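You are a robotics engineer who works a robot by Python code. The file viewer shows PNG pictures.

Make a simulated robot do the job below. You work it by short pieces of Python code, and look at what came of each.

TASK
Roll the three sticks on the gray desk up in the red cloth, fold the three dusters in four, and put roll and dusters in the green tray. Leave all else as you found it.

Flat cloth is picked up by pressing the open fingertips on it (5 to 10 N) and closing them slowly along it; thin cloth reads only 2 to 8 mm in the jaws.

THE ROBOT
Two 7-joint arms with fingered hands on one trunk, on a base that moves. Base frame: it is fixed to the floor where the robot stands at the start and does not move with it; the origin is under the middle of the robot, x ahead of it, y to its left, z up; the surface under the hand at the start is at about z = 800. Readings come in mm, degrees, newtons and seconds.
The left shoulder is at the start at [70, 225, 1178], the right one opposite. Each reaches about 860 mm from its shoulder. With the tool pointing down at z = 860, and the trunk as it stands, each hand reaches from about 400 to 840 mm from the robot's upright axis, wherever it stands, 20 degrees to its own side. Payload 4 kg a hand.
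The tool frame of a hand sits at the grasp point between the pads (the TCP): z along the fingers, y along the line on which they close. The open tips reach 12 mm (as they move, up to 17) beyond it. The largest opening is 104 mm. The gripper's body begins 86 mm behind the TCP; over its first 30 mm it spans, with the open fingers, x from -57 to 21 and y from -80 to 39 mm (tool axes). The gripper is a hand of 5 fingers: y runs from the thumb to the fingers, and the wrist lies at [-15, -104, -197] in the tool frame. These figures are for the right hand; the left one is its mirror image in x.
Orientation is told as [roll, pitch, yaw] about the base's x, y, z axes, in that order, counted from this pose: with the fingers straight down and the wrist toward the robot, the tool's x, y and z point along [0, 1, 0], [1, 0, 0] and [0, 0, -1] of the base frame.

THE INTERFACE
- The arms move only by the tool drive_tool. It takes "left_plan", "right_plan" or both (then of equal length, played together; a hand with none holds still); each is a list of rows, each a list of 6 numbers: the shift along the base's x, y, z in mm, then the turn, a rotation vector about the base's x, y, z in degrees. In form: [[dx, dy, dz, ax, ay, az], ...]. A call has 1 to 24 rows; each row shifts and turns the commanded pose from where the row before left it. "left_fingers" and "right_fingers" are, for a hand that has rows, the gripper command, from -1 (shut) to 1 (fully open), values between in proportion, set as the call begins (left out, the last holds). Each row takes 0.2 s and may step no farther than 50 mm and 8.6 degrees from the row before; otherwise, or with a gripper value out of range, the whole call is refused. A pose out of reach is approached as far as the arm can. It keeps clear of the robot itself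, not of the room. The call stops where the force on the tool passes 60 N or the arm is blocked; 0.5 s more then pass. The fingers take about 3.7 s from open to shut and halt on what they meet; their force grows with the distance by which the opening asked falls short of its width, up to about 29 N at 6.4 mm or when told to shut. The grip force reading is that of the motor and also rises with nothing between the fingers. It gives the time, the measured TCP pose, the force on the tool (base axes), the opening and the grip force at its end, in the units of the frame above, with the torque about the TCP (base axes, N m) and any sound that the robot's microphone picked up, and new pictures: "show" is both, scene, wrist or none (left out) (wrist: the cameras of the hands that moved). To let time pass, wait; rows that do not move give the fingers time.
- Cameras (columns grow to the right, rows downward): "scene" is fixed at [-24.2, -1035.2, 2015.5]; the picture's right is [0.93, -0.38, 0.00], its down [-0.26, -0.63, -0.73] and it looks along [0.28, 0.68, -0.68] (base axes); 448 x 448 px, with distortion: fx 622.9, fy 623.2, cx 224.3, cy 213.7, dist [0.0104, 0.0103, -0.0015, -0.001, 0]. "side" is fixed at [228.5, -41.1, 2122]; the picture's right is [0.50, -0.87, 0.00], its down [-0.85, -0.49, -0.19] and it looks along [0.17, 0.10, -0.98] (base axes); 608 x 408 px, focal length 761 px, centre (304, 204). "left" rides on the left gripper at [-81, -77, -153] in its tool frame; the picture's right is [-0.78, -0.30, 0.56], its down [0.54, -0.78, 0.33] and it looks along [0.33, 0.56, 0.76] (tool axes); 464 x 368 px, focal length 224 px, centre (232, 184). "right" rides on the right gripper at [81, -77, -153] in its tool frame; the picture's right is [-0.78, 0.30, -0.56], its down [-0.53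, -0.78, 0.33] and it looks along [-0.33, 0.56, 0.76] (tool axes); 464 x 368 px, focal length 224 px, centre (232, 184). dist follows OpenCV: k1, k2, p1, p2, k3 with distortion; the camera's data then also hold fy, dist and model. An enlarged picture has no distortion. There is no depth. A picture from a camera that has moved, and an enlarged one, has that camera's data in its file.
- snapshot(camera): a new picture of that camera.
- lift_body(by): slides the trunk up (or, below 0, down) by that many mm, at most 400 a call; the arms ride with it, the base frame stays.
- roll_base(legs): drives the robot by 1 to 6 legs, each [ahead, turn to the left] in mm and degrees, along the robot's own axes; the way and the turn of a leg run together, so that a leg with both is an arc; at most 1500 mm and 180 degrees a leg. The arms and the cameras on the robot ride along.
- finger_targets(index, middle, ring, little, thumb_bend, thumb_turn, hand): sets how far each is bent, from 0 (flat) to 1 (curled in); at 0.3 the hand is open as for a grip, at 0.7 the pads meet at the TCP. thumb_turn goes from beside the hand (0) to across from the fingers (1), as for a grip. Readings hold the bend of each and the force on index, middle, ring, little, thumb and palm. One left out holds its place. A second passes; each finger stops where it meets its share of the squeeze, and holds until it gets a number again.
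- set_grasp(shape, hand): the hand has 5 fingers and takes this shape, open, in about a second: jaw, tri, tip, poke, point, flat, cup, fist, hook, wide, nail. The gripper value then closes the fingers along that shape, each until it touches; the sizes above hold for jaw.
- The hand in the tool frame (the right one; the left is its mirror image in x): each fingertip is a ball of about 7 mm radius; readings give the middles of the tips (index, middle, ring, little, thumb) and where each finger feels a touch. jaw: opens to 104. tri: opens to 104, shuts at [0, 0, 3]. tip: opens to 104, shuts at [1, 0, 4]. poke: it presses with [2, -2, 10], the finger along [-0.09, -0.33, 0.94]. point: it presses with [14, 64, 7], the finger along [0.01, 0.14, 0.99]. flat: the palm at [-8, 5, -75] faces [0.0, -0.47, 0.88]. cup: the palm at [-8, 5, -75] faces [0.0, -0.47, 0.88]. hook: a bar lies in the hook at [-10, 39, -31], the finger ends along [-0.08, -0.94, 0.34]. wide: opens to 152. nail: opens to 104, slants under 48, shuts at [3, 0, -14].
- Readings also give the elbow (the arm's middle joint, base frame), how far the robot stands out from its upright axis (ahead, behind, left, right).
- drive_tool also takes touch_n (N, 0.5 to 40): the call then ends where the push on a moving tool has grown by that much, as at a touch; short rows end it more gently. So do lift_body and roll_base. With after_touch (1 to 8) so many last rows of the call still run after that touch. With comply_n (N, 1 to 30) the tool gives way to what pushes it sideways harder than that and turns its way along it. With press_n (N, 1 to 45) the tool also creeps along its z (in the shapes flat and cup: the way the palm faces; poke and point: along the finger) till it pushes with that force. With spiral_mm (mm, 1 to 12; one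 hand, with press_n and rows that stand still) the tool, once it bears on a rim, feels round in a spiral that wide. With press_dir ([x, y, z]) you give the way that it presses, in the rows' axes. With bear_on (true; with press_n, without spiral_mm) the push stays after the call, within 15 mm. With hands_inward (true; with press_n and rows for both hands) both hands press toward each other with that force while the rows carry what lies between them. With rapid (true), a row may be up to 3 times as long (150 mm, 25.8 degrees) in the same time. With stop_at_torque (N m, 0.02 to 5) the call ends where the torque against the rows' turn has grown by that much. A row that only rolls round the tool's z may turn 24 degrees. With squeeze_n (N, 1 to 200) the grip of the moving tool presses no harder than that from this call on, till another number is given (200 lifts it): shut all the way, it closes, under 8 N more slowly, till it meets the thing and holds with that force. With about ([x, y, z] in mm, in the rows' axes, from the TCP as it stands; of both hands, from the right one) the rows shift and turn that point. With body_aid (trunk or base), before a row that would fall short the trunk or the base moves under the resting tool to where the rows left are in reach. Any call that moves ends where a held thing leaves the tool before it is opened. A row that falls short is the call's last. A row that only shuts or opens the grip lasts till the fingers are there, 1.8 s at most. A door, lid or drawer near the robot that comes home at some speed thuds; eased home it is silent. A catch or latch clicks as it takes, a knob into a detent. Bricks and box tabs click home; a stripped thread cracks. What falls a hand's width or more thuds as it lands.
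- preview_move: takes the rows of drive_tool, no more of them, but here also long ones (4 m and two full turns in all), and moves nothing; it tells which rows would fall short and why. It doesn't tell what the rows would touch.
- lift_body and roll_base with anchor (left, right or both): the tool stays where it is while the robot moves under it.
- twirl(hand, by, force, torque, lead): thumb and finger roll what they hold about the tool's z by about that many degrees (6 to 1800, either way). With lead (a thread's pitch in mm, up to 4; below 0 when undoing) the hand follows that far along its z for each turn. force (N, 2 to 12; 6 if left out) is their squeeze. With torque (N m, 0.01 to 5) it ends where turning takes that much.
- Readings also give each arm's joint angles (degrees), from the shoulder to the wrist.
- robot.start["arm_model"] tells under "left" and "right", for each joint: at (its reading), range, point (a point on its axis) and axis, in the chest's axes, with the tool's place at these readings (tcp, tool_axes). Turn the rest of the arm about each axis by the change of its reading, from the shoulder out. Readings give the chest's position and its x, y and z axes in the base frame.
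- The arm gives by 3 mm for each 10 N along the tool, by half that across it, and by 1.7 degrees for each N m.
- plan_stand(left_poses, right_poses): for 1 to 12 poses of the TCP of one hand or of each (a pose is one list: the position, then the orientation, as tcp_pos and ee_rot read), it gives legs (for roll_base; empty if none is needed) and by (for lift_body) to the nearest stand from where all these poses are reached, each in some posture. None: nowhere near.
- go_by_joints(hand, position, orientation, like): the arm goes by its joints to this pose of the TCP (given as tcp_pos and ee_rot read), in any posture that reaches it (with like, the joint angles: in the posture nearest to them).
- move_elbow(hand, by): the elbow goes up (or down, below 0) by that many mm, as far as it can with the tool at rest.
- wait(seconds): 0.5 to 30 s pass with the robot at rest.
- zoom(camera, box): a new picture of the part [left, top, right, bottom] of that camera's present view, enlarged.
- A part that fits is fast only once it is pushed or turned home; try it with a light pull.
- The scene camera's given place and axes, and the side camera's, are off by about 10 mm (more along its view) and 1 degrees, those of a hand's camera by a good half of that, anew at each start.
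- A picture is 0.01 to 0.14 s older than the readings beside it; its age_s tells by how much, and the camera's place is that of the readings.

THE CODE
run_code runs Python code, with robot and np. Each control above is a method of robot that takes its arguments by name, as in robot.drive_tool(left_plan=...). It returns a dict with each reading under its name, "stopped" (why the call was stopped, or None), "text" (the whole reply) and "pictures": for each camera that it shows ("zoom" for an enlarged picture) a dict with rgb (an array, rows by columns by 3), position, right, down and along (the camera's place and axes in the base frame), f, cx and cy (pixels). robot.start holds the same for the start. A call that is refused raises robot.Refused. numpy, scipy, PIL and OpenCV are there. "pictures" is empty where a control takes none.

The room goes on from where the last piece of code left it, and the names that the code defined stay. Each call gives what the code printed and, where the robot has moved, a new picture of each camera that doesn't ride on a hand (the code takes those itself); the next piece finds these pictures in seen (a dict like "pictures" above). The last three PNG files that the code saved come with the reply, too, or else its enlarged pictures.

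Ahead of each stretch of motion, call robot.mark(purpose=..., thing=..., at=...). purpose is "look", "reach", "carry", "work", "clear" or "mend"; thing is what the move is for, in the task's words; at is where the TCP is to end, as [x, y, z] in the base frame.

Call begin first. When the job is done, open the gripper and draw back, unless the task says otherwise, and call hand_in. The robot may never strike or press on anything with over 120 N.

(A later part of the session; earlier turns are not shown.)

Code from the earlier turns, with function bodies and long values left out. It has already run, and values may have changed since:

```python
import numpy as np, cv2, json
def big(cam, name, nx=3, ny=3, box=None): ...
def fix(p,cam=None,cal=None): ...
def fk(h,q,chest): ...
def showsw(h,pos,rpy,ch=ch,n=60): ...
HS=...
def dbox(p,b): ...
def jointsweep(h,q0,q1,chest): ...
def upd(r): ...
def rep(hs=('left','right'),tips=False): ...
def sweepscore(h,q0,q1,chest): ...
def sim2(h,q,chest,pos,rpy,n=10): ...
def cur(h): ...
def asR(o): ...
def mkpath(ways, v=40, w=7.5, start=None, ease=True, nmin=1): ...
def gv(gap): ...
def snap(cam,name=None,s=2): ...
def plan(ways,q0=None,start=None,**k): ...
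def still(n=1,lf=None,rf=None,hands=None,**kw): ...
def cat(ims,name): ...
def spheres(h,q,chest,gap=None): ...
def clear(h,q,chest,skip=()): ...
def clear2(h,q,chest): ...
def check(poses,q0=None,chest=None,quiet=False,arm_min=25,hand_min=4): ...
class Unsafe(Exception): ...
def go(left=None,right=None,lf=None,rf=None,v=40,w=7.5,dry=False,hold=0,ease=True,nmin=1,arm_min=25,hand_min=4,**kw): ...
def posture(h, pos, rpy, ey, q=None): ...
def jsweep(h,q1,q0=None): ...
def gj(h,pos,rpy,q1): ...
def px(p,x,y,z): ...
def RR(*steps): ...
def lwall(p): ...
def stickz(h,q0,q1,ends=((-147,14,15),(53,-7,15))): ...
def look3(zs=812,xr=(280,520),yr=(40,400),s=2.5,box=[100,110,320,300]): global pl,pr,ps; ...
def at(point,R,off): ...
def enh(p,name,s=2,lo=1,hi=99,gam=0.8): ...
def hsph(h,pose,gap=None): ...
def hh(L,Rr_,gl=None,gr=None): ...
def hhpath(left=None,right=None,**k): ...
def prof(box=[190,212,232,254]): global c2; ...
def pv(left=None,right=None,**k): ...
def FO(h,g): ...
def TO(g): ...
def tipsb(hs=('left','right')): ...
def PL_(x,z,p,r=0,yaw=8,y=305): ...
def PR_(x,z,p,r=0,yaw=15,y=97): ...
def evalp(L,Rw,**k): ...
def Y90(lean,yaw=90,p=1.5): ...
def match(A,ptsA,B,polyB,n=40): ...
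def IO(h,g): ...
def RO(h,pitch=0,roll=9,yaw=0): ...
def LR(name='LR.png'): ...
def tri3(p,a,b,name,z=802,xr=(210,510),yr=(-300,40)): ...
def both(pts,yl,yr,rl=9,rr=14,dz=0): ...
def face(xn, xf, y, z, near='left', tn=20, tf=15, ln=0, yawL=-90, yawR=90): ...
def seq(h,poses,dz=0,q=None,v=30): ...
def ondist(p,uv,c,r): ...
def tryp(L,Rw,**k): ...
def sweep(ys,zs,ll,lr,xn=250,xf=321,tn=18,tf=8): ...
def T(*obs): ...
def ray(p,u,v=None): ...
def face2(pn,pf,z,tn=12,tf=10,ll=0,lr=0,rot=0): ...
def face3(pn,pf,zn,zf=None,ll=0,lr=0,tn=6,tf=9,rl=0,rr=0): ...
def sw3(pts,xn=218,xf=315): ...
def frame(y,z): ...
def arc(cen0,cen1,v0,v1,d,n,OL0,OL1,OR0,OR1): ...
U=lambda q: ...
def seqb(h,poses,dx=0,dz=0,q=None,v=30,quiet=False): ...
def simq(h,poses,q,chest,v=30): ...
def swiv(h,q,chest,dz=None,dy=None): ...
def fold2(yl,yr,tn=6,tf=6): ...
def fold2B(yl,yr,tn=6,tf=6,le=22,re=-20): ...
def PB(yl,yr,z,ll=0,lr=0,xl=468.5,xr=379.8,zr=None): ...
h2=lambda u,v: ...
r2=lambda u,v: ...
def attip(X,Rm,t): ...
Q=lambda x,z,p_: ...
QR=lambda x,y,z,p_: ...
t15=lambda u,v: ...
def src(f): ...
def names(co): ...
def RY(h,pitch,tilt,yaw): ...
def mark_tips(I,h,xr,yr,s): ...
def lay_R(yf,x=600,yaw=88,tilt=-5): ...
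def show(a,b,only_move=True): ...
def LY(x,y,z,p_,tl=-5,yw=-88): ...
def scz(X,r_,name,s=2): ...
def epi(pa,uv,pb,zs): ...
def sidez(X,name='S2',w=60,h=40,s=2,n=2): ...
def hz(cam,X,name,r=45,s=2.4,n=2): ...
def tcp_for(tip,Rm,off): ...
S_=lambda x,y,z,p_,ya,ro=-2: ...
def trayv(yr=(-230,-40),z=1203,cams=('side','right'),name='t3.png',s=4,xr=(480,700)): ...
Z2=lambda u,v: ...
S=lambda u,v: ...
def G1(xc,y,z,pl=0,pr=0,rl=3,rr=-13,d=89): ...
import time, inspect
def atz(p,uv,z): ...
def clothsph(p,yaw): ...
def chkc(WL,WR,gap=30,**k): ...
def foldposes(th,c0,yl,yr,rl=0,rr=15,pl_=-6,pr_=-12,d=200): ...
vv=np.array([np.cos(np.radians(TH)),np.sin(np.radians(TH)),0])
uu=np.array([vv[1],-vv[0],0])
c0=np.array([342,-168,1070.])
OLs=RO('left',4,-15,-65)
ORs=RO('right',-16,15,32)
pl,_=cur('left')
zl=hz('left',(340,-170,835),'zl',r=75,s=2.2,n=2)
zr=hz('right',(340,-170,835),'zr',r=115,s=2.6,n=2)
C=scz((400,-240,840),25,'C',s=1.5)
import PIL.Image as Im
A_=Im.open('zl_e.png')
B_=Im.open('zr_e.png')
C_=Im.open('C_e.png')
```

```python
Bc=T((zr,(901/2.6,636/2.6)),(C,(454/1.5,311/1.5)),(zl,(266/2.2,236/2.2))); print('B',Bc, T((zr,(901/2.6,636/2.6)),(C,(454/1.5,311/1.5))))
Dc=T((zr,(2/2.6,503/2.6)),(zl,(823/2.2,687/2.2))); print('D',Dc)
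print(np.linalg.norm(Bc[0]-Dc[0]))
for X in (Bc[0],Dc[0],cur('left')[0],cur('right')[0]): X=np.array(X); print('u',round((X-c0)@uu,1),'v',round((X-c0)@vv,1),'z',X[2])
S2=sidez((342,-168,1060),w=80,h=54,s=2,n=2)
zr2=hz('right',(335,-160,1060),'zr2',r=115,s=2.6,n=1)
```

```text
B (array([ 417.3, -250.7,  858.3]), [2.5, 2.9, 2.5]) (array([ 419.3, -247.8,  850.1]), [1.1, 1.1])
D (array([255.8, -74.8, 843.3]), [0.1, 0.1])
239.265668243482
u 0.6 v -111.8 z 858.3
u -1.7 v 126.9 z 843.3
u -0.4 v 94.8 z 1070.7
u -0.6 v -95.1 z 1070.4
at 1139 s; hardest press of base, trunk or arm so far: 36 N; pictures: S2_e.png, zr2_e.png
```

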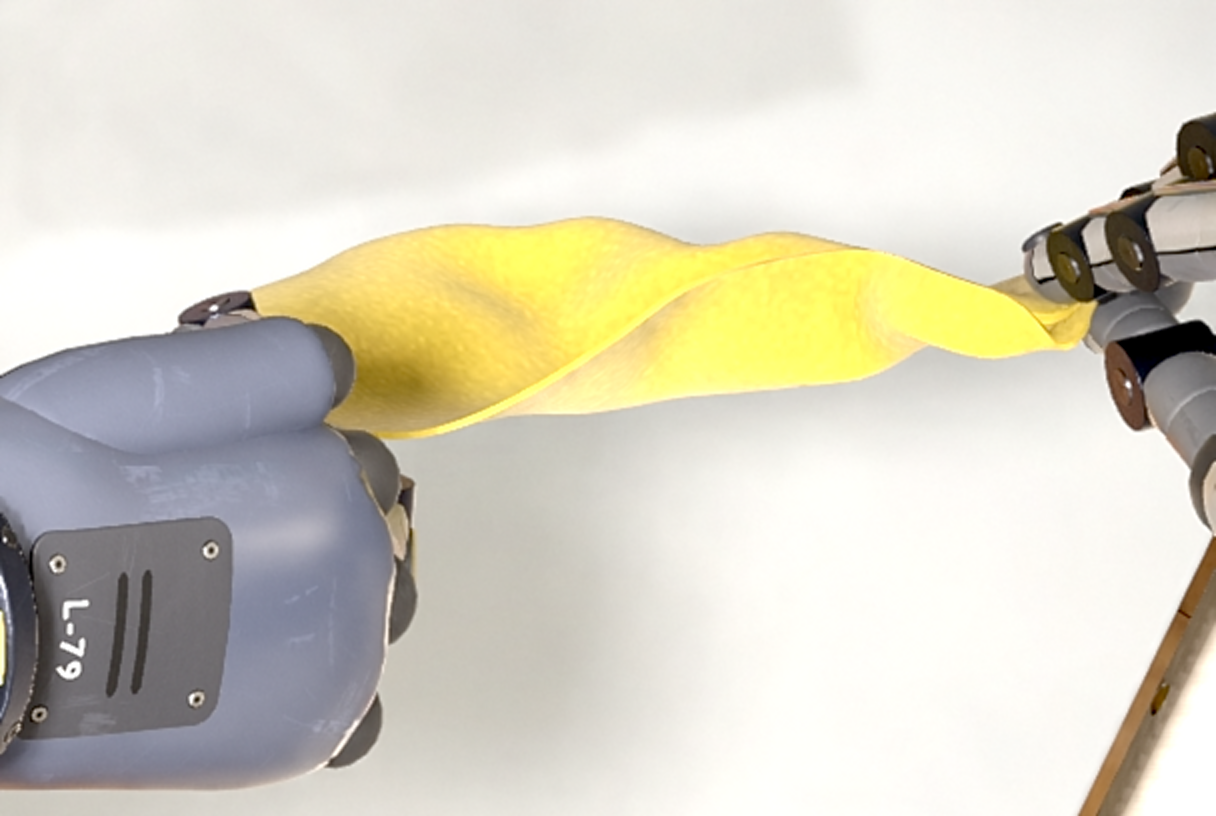

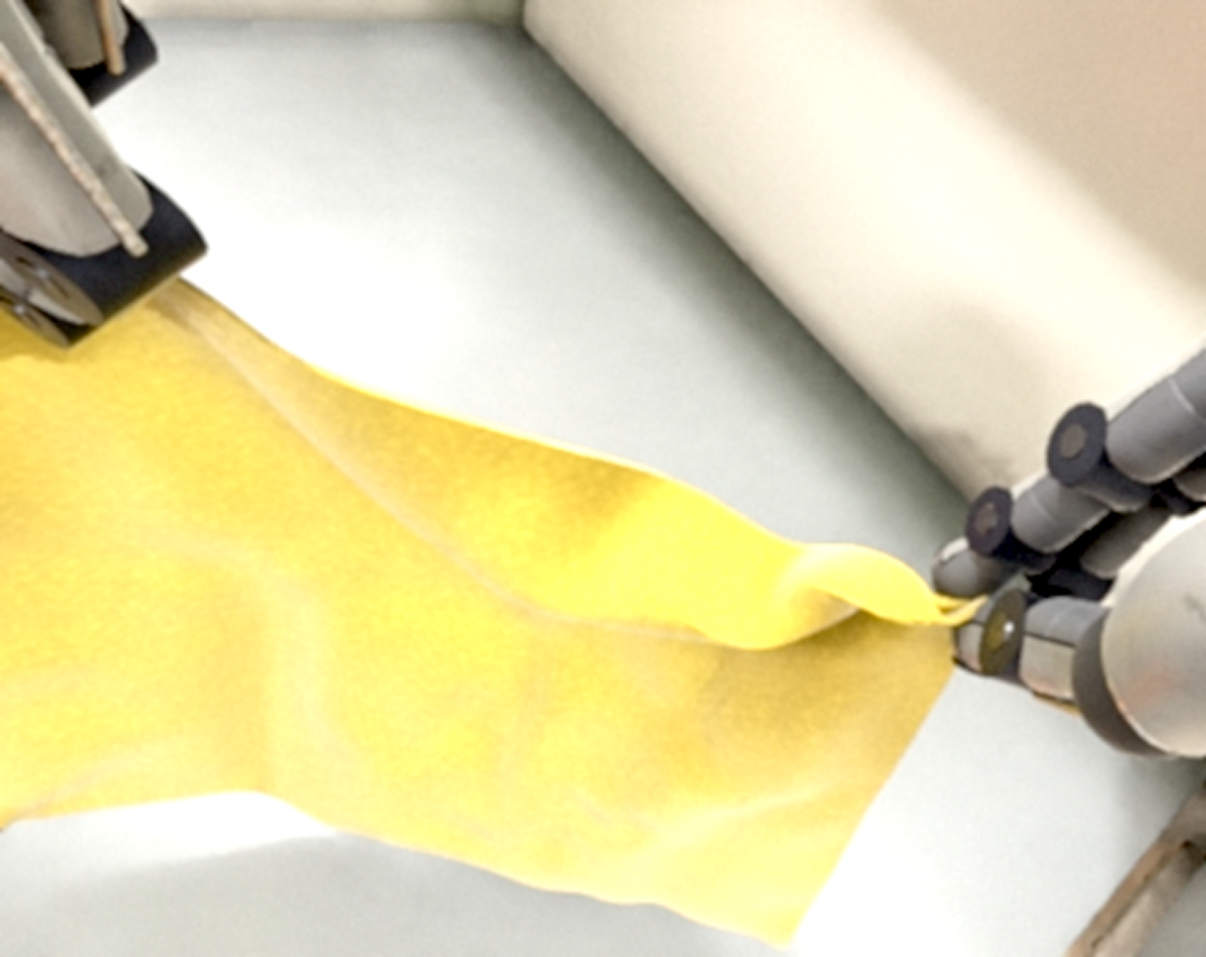

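```python
def PP(s,v_,z): return np.array([c0[0],c0[1],z])+uu*s+vv*v_
prof=[(-3,1046),(7,1020),(58,974),(124,918)]
Lw=[(PP(s,vl,z+8),OLs) for (s,z),vl in zip(prof,(99,100,100,100))]
Rw=[(PP(s,vr,z),ORs) for (s,z),vr in zip(prof,(-99,-100,-100,-100))]
print(evalp(Lw,Rw,v=15,w=6))
robot.mark(purpose='work',thing='yellow duster (first fold)',at=PP(124,0,920).round(0).tolist())
r=go(Lw,Rw,v=15,w=6)
time.sleep(1.2)
rep()
a,b=LR(); p=big('side',None,3,3); tri3(p,a,b,'t3.png',z=802,xr=(220,540),yr=(-300,60))
```

```text
{'left': (71, 143, 305, 24, np.float64(0.0)), 'right': (100, 35, -429, 32, np.float64(0.0)), 'hh': (117, 9, 15)}
t 1142.1 stopped None chest [-36.3, -0.3, 1440.2]
left [367.7, -10.6, 925.0] [15.1, 4.3, -65.3] F [-1.4, -0.8, -0.1] gap 0.0 grip 0.0 ff [0.0, 0.0, 0.0, 0.1, 0.0, 0.0] 
   q [12.0, 16.9, -54.2, 99.9, 12.4, -58.1, -14.3] elbow [112.0, 305.0, 1129.0] clear 71 ('fore0.0', 'lwall')
right [501.4, -159.2, 918.1] [15.0, -16.0, 32.1] F [0.6, 1.7, 3.1] gap 0.0 grip 15.3 ff [0.0, 0.0, 0.0, 0.0, 0.1, 0.1] 
   q [29.8, 41.1, -63.6, 75.2, 102.3, -14.7, -40.4] elbow [170.0, -429.0, 1219.0] clear 81 ('hand14', 'shelf')
at 1146 s; hardest press of base, trunk or arm so far: 36 N; pictures: scene, side, LR.png, t3.png
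```

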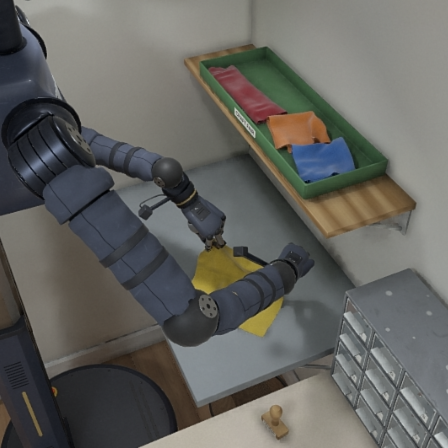

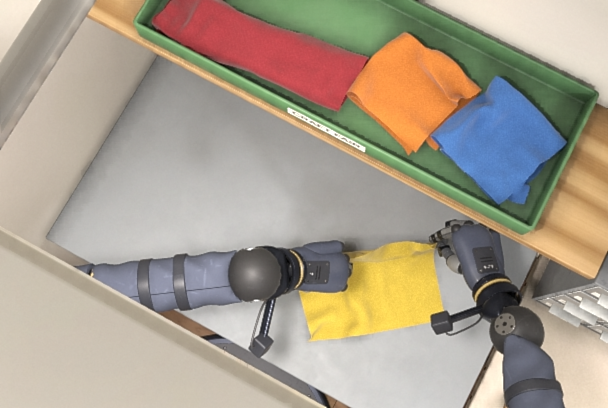

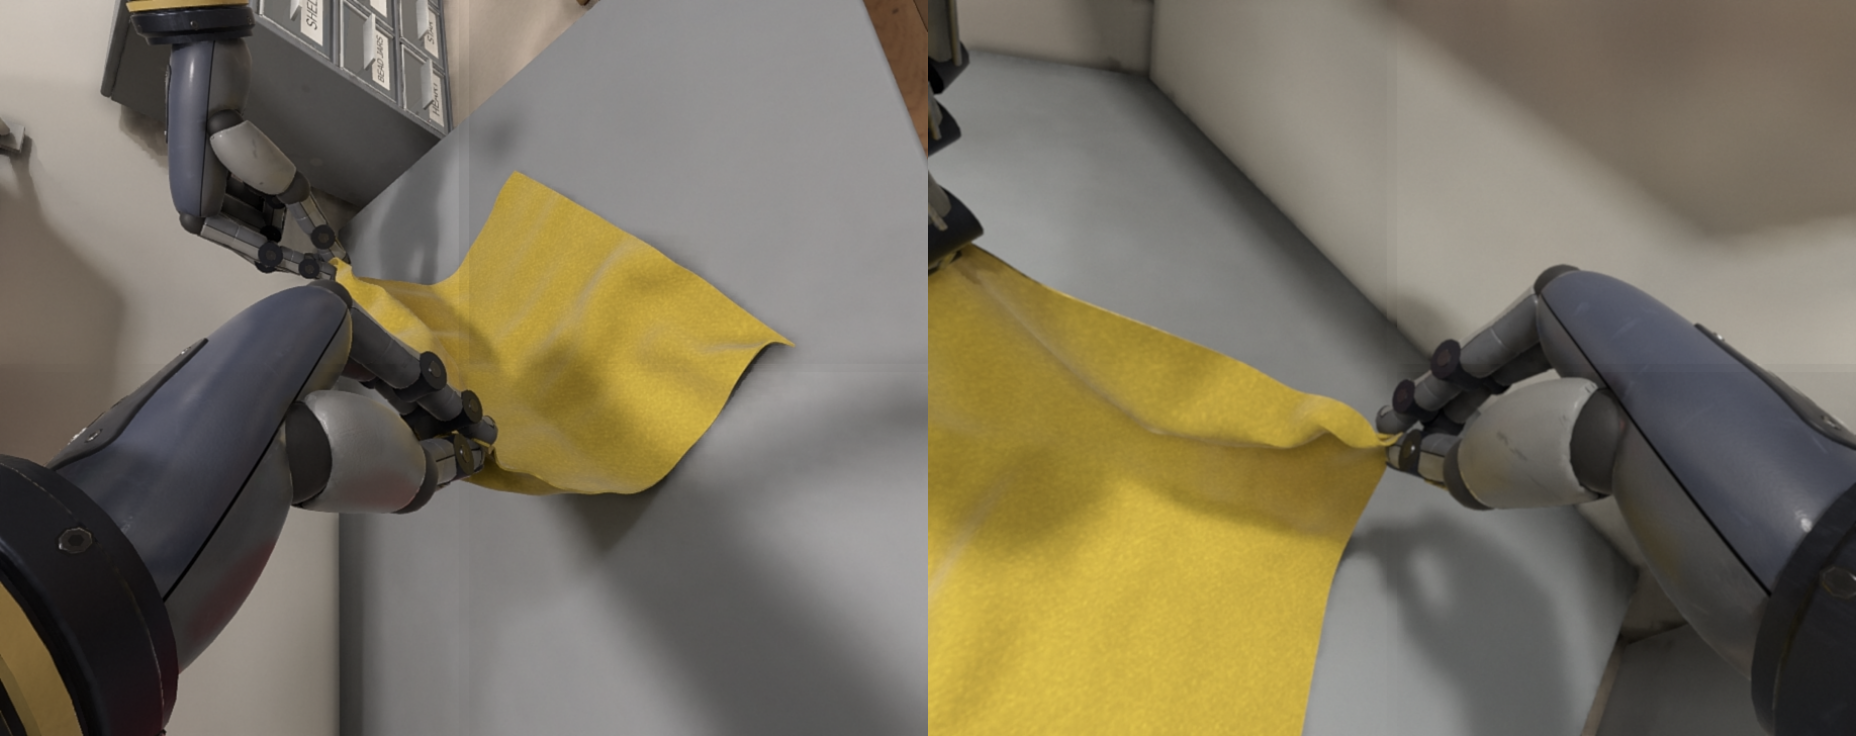

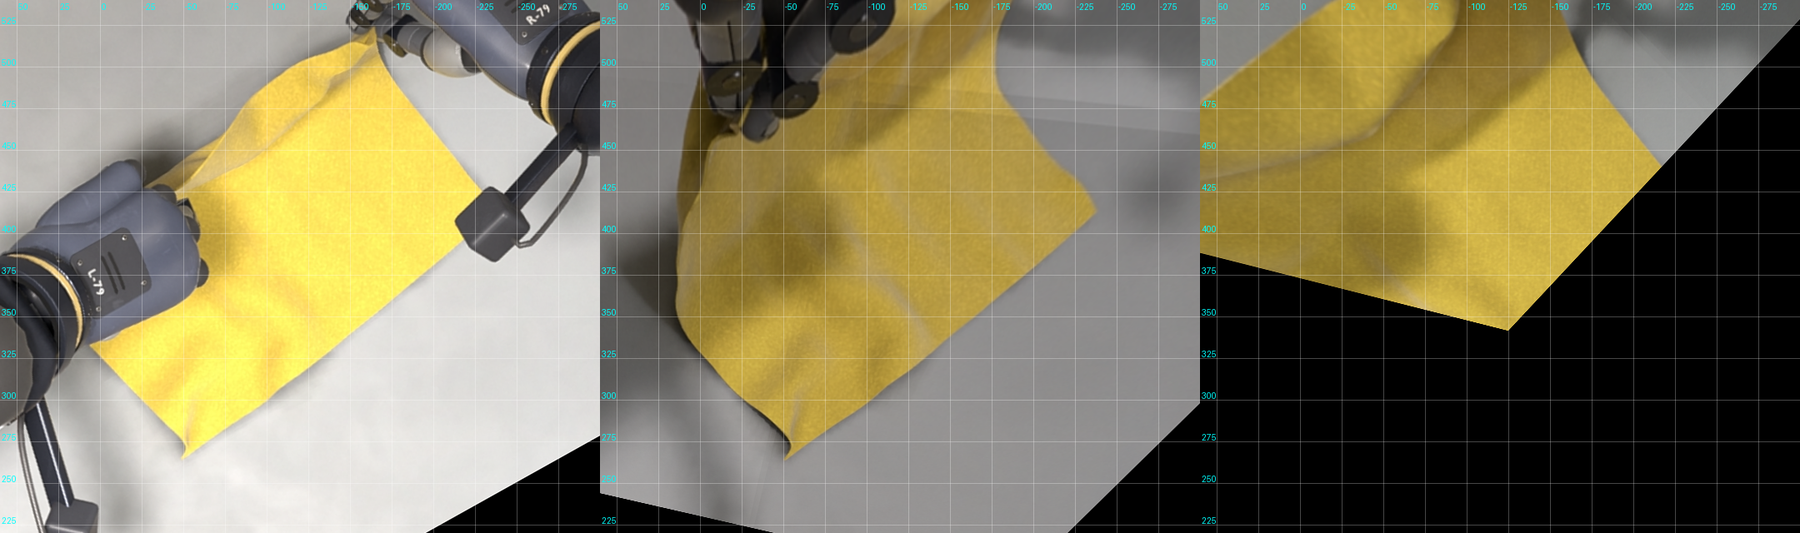

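```python
D0=np.array([264.5,-50.5,0]); B0=np.array([413,-237,0.]); hc=(D0+B0)/2; v2=(D0-B0)/np.linalg.norm(D0-B0); u2=np.array([v2[1],-v2[0],0])
def Q(s,v_,h): return hc+u2*s+v2*v_+[0,0,800+h]
Lw=[(Q(94,93,104),RO('left',4,-15,-67)),(Q(68,99,92),RO('left',4,-15,-70)),(Q(40,100,67),RO('left',4,-15,-73)),(Q(18,100,30),RO('left',4,-15,-75))]
Rw=[(Q(102,-107,97),RO('right',-16,15,33)),(Q(77,-102,85),RO('right',-16,15,35)),(Q(49,-101,62),RO('right',-16,16,37)),(Q(27,-101,29),RO('right',-16,17,38))]
print(evalp(Lw,Rw,v=13,w=5))
robot.mark(purpose='work',thing='yellow duster (first fold)',at=Q(22,0,26).round(0).tolist())
r=go(Lw,Rw,v=13,w=5,hand_min=0)
time.sleep(0.8)
rep()
a,b=LR(); p=big('side',None,3,3); tri3(p,a,b,'t3.png',z=804,xr=(240,540),yr=(-280,60))
C=scz((380,-110,810),50,'C',s=2)
```

```text
{'left': (69, 66, 307, 36, np.float64(0.0)), 'right': (105, 50, -399, 43, np.float64(0.0)), 'hh': (120, 9, 15)}
t 1149.0 stopped None chest [-36.1, -0.2, 1440.7]
left [290.0, -54.2, 830.6] [14.9, 3.9, -74.9] F [0.7, 0.6, -0.4] gap 0.0 grip 0.1 ff [0.0, 0.0, 0.1, 0.0, 0.0, 0.0] 
   q [6.0, 12.7, -62.1, 85.7, 6.8, -41.9, -18.1] elbow [77.0, 280.0, 1118.0] clear 96 ('fore0.0', 'lwall')
right [422.4, -205.5, 828.4] [16.8, -16.1, 37.9] F [0.5, 0.1, 4.0] gap 0.0 grip 15.4 ff [0.0, 0.1, 0.1, 0.0, 0.0, 0.0] 
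   q [11.8, 33.8, -40.4, 59.9, 121.3, -33.4, -83.7] elbow [106.0, -398.0, 1168.0] clear 102 ('hand12', 'cab')
C (448, 448, 3) 2789.4 202.8 -167.1
at 1152 s; hardest press of base, trunk or arm so far: 36 N; pictures: scene, side, t3.png, C.png, C_e.png
```

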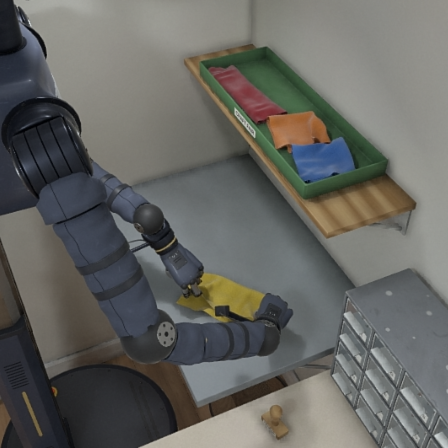

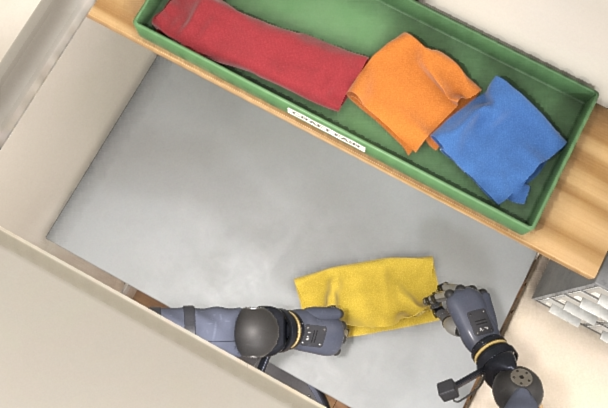

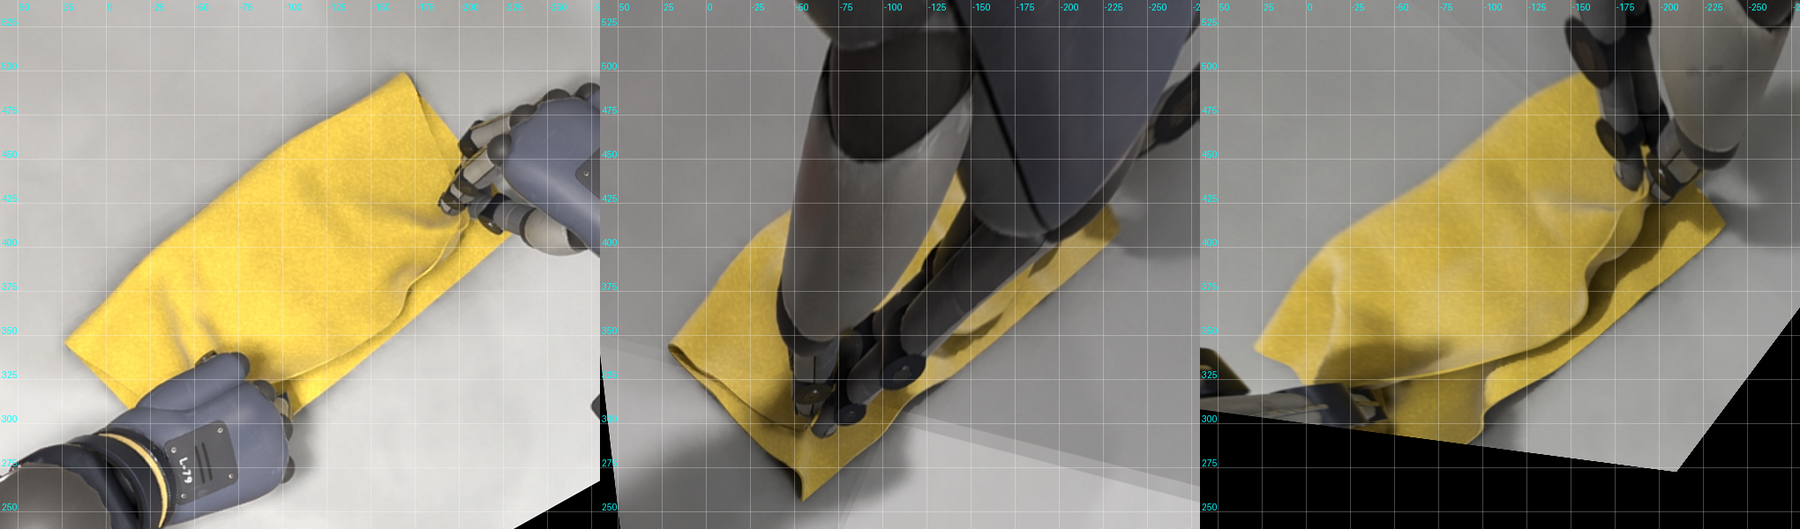

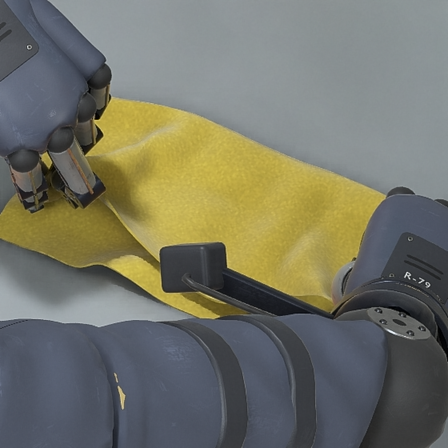

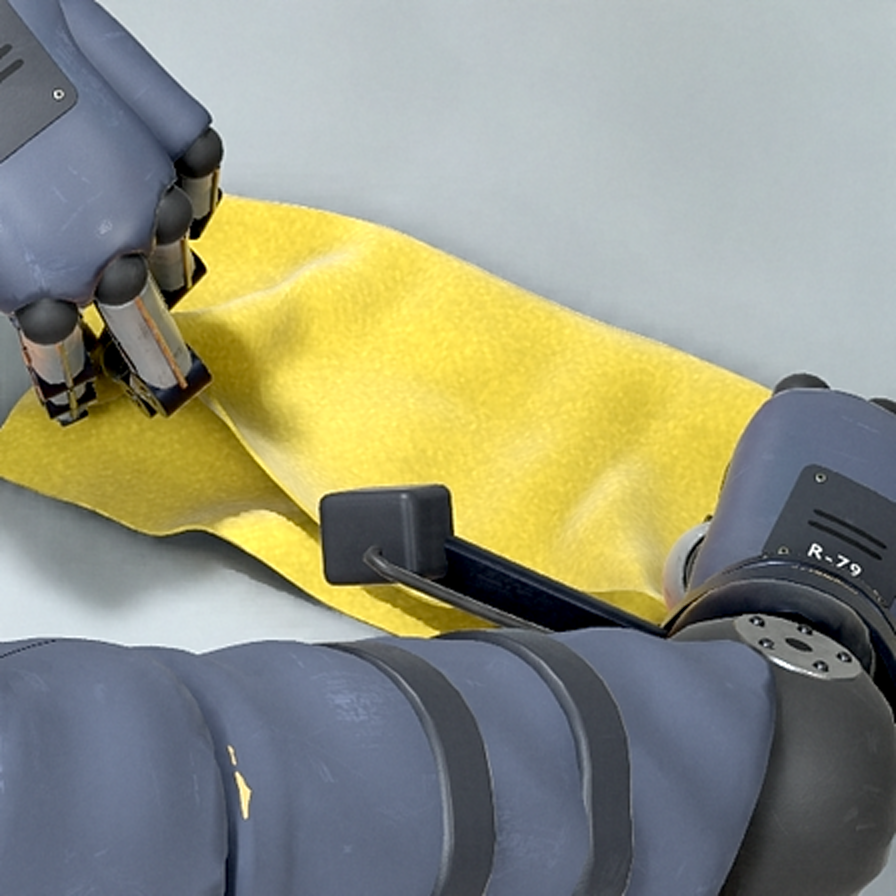

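```python
OL=RO('left',4,-15,-76); OR_=RO('right',-17,17,38)
r=go([(Q(15,101,24),OL)],[(Q(21,-103,23),OR_)],v=3,hand_min=0)
robot.mark(purpose='clear',thing='yellow duster (first fold done)',at=Q(-20,0,70).round(0).tolist())
r=still(3,lf=gv(20),rf=gv(22))
Lw=[(Q(5,101,24),OL),(Q(-12,102,28),OL),(Q(-20,106,44),RO('left',3,-12,-75)),(Q(-12,125,75),RO('left',0,-5,-73))]
Rw=[(Q(11,-103,23),OR_),(Q(-5,-103,26),OR_),(Q(-16,-103,40),RO('right',-15,16,36)),(Q(-18,-92,72),RO('right',-10,14,28))]
r=go(Lw,Rw,v=9,w=5,hand_min=0)
time.sleep(1.0)
rep()
a,b=LR(); p=big('side',None,3,3); tri3(p,a,b,'t3.png',z=804,xr=(240,540),yr=(-280,60))
C=scz((380,-110,810),55,'C',s=2)
```

```text
{'left_mean force': [0.84, 0.33, -0.93], 'right_mean force': [0.51, -0.06, 3.23], 'hardest press of base, trunk or arm so far': '36 N', 'stops so far': 2}
t 1158.1 stopped None chest [-36.1, -0.3, 1440.5]
left [251.8, -53.5, 874.5] [5.1, 0.2, -72.8] F [0.5, -0.3, -2.0] gap 21.1 grip 0.0 ff [0.0, 0.1, 0.1, 0.0, 0.0, 0.0] 
   q [3.4, 17.8, -60.5, 98.3, 16.5, -47.5, -16.4] elbow [63.0, 309.0, 1122.0] clear 67 ('fore0.0', 'lwall')
right [382.1, -227.5, 871.9] [13.7, -10.2, 28.2] F [0.3, -0.6, 2.2] gap 22.6 grip 0.1 ff [0.0, 0.1, 0.1, 0.0, 0.0, 0.0] 
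   q [20.2, 54.9, -71.8, 86.9, 110.7, -1.3, -45.3] elbow [110.0, -484.0, 1250.0] clear 115 ('hand8', 'cab')
C (448, 448, 3) 2535.5 204.5 -131.4
at 1158 s; hardest press of base, trunk or arm so far: 36 N; pictures: scene, side, t3.png, C.png, C_e.png
```

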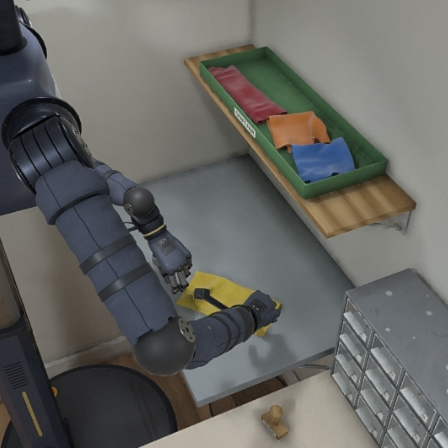

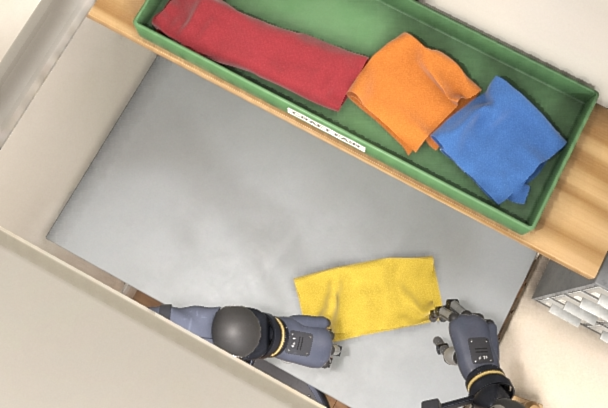

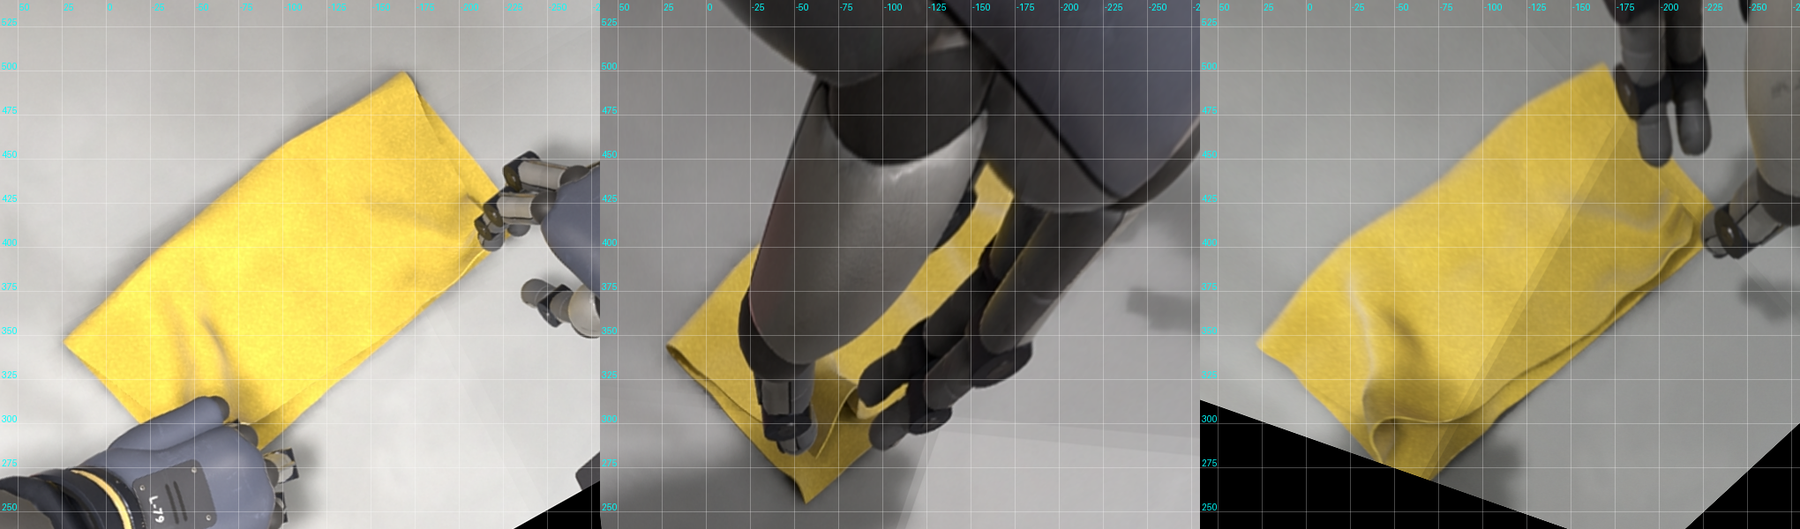

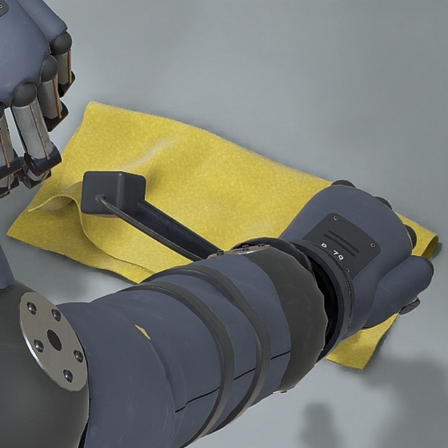

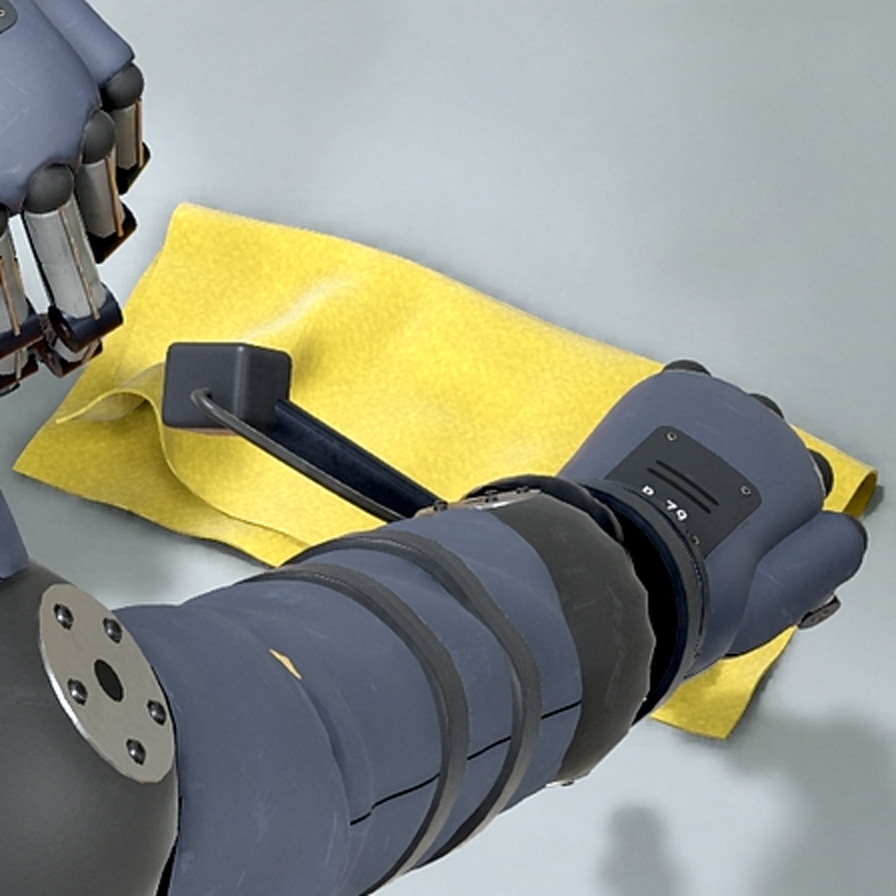

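```python
zl=hz('left',(290,-50,808),'zl',r=60,s=2.4,n=2)
zr=hz('right',(420,-205,808),'zr',r=55,s=2.4,n=2)
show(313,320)
S2=sidez((380,-110,806),w=85,h=57,s=2,n=2)
```

```text
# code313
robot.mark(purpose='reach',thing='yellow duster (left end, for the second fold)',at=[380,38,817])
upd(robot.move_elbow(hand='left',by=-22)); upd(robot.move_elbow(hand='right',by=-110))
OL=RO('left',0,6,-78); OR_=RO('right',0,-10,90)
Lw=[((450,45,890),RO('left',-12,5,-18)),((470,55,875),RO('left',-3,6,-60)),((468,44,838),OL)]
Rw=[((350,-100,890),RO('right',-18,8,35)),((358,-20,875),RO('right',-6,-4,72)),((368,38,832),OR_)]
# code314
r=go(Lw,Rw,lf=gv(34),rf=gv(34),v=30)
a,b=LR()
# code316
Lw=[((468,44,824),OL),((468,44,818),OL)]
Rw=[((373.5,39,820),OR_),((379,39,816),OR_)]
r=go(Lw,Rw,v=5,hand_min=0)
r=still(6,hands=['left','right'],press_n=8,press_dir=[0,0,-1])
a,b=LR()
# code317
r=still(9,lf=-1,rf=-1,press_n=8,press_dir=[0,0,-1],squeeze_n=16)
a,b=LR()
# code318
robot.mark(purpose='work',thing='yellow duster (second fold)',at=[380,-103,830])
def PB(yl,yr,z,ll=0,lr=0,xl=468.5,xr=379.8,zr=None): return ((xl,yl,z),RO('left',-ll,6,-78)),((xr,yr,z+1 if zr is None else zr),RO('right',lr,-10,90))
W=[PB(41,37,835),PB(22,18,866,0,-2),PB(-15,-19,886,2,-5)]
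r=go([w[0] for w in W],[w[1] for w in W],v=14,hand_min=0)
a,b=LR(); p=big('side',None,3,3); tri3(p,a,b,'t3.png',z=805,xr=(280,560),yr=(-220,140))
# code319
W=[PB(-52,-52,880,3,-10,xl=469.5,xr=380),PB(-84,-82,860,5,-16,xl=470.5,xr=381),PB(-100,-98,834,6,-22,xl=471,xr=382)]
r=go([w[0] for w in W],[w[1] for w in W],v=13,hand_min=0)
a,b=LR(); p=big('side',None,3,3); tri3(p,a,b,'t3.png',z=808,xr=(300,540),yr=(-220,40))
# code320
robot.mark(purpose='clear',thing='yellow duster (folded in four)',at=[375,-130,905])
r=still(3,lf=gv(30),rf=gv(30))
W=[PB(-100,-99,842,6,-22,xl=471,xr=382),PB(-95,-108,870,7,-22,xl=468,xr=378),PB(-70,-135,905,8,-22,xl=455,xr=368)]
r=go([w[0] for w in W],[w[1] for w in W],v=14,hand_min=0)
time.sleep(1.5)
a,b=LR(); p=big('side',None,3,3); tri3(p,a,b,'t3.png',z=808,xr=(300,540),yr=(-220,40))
at 1158 s; hardest press of base, trunk or arm so far: 36 N; pictures: zl_e.png, zr_e.png, S2_e.png
```

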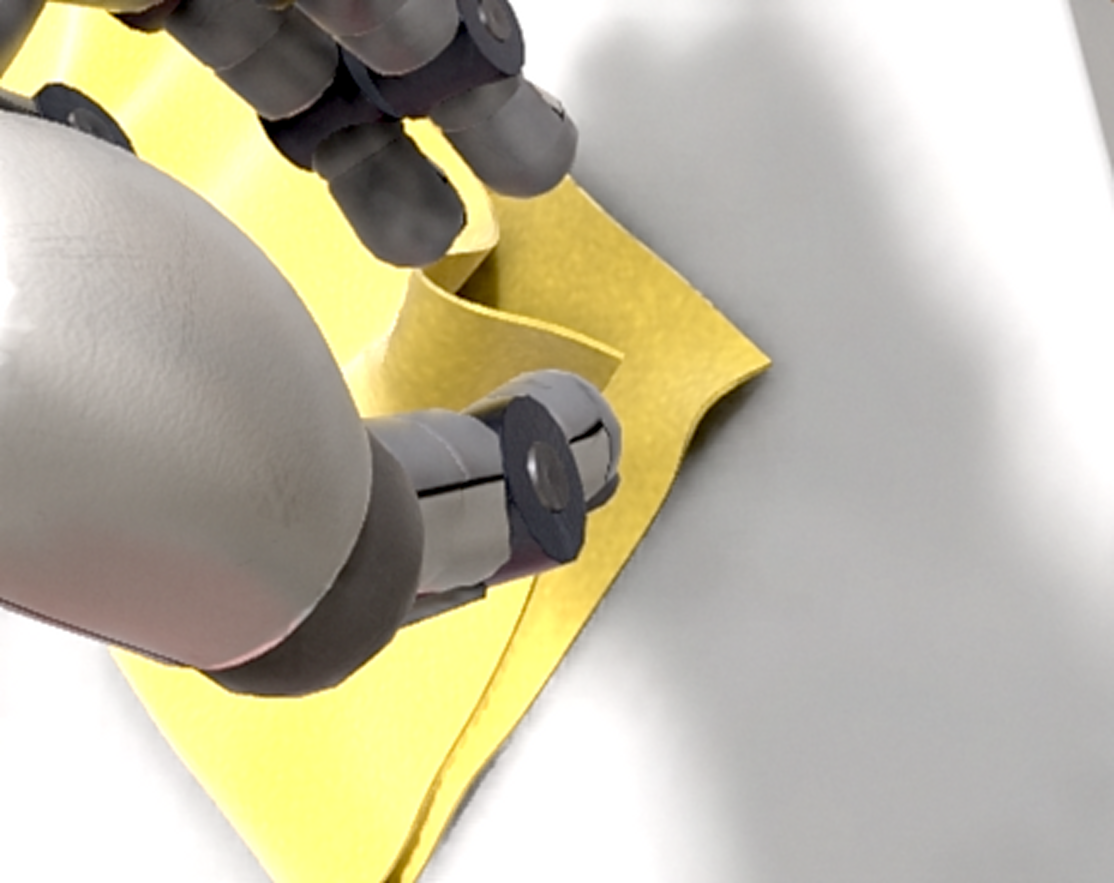

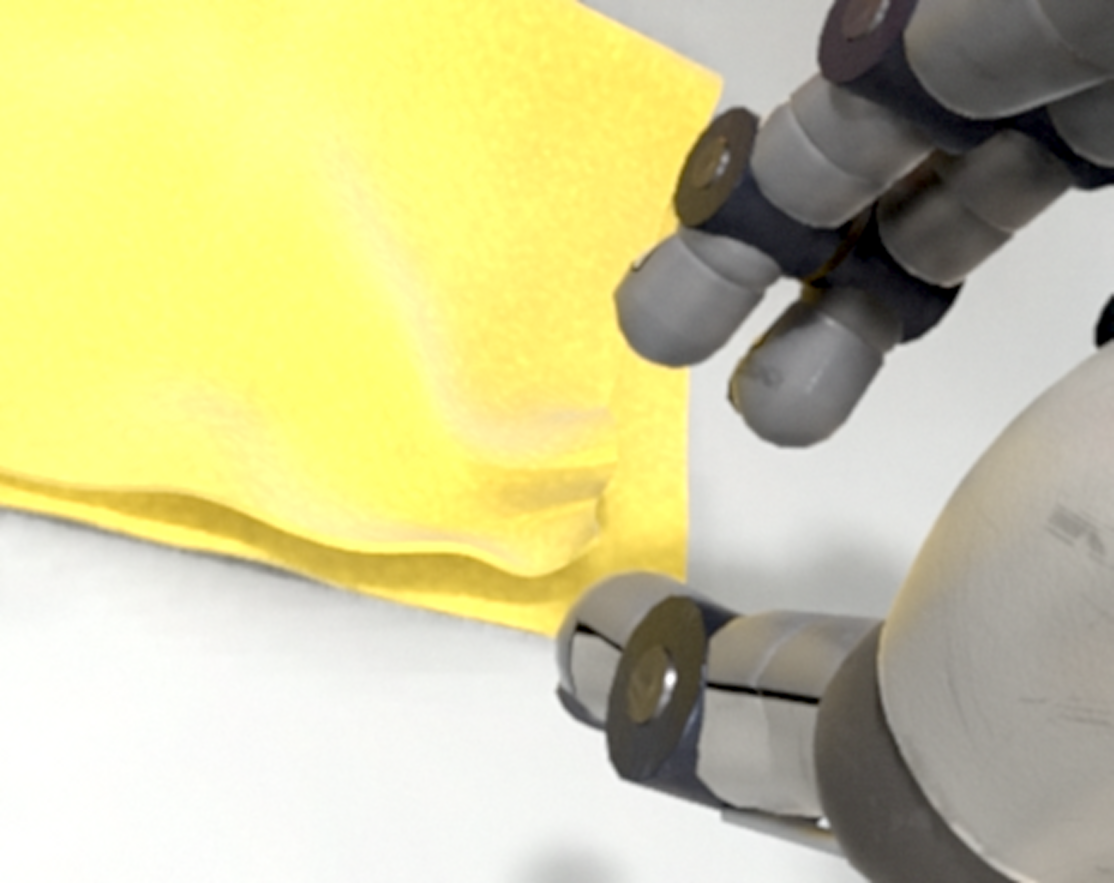

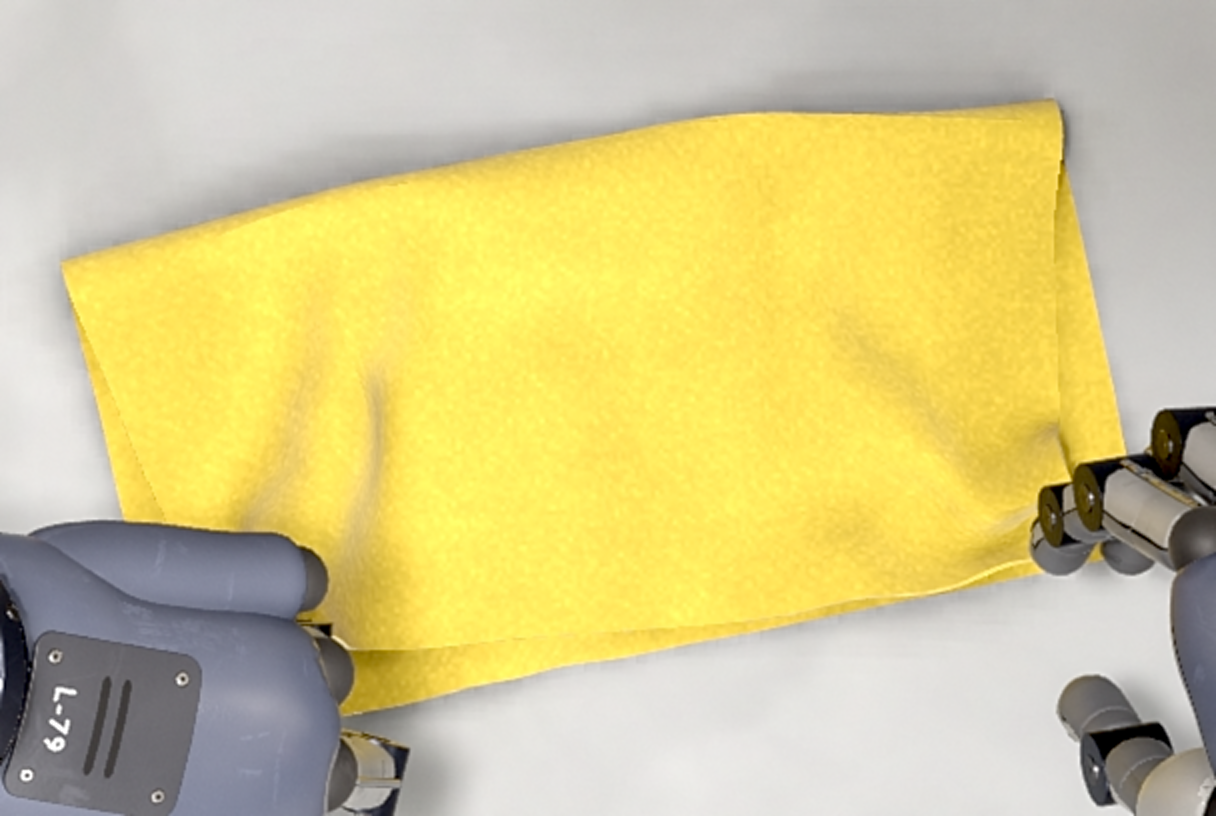

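```python
def uv(X): X=np.array(X,float); return np.round([(X-hc)@u2,(X-hc)@v2,X[2]-800],1)
for nm,a_,b_ in [('tip',(624,357),(57,421)),('crest',(425,283),(158,402)),('base',(497,235),(190,495)),('D',(771,363),(13,469))]:
    X,e=T((zl,(a_[0]/2.4,a_[1]/2.4)),(C,(b_[0]/2,b_[1]/2))); print(nm,X,e,uv(X))
for nm,px in [('crease L',(62,263)),('crease R',(1058,102)),('bot side L',(121,521)),('top side L',(165,525)),('top side R',(1062,470)),('bot side R',(1126,455)),('hem top mid',(600,632)),('hem bot mid',(600,660)),('hem bot L',(345,715)),('hem top L',(360,650)),('crease mid',(700,118)),('crease mid2',(380,180))]:
    X=atz(fix(S2),(px[0]/2,px[1]/2),805); print(nm,X.round(0),uv(X))
rep(tips=True)
```

```text
tip [271.2 -58.1 818.6] [0.7, 0.7] [  0.5 109.1  18.6]
crest [299.  -73.3 830.2] [1.0, 1.0] [12.8 79.9 30.2]
base [303.5 -88.  802.3] [0.6, 0.6] [ 7.2 65.6  2.3]
D [256.3 -56.6 801.5] [0.6, 0.6] [-10.2 119.5   1.5]
crease L [362.  10. 805.] [114.3 105.9   5. ]
crease R [ 515. -185.  805.] [ 111.8 -142.1    5. ]
bot side L [314. -32. 805.] [ 50.5 102.5   5. ]
top side L [319. -42. 805.] [47.7 92.2  5. ]
top side R [ 435. -226.  805.] [  23.6 -124.4    5. ]
bot side R [ 445. -238.  805.] [  24.5 -140.5    5. ]
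hem top mid [ 346. -146.  805.] [ 4.7 -6.5  5. ]
hem bot mid [ 341. -149.  805.] [-1.8 -5.2  5. ]
hem bot L [ 300. -101.  805.] [-4.1 57.5  5. ]
hem top L [315. -97. 805.] [10.4 51.2  5. ]
crease mid [ 469. -110.  805.] [122.8 -54.4   5. ]
crease mid2 [417. -48. 805.] [121.1  25.9   5. ]
t 1158.1 stopped None chest [-36.1, -0.3, 1440.5]
left [251.8, -53.5, 874.5] [5.1, 0.2, -72.8] F [0.5, -0.3, -2.0] gap 21.1 grip 0.0 ff [0.0, 0.1, 0.1, 0.0, 0.0, 0.0] 
   q [3.4, 17.8, -60.5, 98.3, 16.5, -47.5, -16.4] elbow [63.0, 309.0, 1122.0] clear 67 ('fore0.0', 'lwall')
   tips [[-9.1, 17.2, 4.6], [8.3, 18.6, 3.8], [24.8, -6.3, -54.9], [36.4, -8.7, -61.7], [-0.6, -17.8, 3.1]] bend [0.62, 0.62, 0.95, 0.96, 0.62, 1.0]
right [382.1, -227.5, 871.9] [13.7, -10.2, 28.2] F [0.3, -0.6, 2.2] gap 22.6 grip 0.1 ff [0.0, 0.1, 0.1, 0.0, 0.0, 0.0] 
   q [20.2, 54.9, -71.8, 86.9, 110.7, -1.3, -45.3] elbow [110.0, -484.0, 1250.0] clear 115 ('hand8', 'cab')
   tips [[9.4, 18.1, 4.5], [-9.2, 18.0, 3.9], [-24.0, -7.5, -55.4], [-36.5, -8.1, -62.5], [0.1, -19.0, 3.2]] bend [0.62, 0.62, 0.95, 0.96, 0.61, 1.0]
at 1158 s; hardest press of base, trunk or arm so far: 36 N; pictures: none, as the robot has not moved
```

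```python
az=np.degrees(np.arctan2(-v2[1],-v2[0])); print('strip azimuth',az)
for tl,tr,rl,rr,pl_,pr_ in [(35,35,10,10,0,0),(25,25,15,15,-2,-2),(30,30,13,13,-2,-2),(15,45,12,8,-2,0),(10,60,10,4,-2,0),(5,75,8,4,-2,0),(0,90,6,8,0,0),(15,15,18,18,-3,-3),(25,45,12,10,0,0),(35,10,10,15,0,0)]:
    L=(Q(97,99,16),RO('left',pl_,rl,az-tl)); Rr_=(Q(16,99,16),RO('right',pr_,rr,az+tr))
    print(tl,tr,rl,rr,'open',hh(L,Rr_,34,34),'shut',hh(L,Rr_,0,0))
print([(i,c,r_) for i,(c,r_) in enumerate(HS)])
```

```text
strip azimuth -51.47156081036369
35 35 10 10 open (25, 7, 7) shut (25, 7, 7)
25 25 15 15 open (29, 15, 15) shut (29, 15, 15)
30 30 13 13 open (30, 0, 0) shut (35, 15, 15)
15 45 12 8 open (16, 15, 15) shut (16, 15, 15)
10 60 10 4 open (22, 15, 15) shut (22, 15, 15)
5 75 8 4 open (27, 7, 7) shut (27, 7, 7)
0 90 6 8 open (25, 7, 8) shut (25, 7, 8)
15 15 18 18 open (15, 15, 15) shut (15, 15, 15)
25 45 12 10 open (28, 0, 0) shut (28, 7, 7)
35 10 10 15 open (4, 15, 15) shut (4, 15, 15)
[(0, [6, 59, 3], 8), (1, [-11, 59, 4], 8), (2, [-28, 60, 0], 8), (3, [-43, 57, -19], 8), (4, [0, -59, 2], 8), (5, [-11, 64, -40], 10), (6, [-43, 50, -50], 10), (7, [7, 33, -73], 14), (8, [-40, 30, -80], 16), (9, [-12, 28, -88], 16), (10, [0, -39, -46], 13), (11, [0, -23, -82], 22), (12, [-15, -20, -115], 35), (13, [-15, -65, -150], 42), (14, [-15, -104, -197], 44), (15, [90, -85, -171], 26)]
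at 1158 s; hardest press of base, trunk or arm so far: 36 N; pictures: none, as the robot has not moved
```

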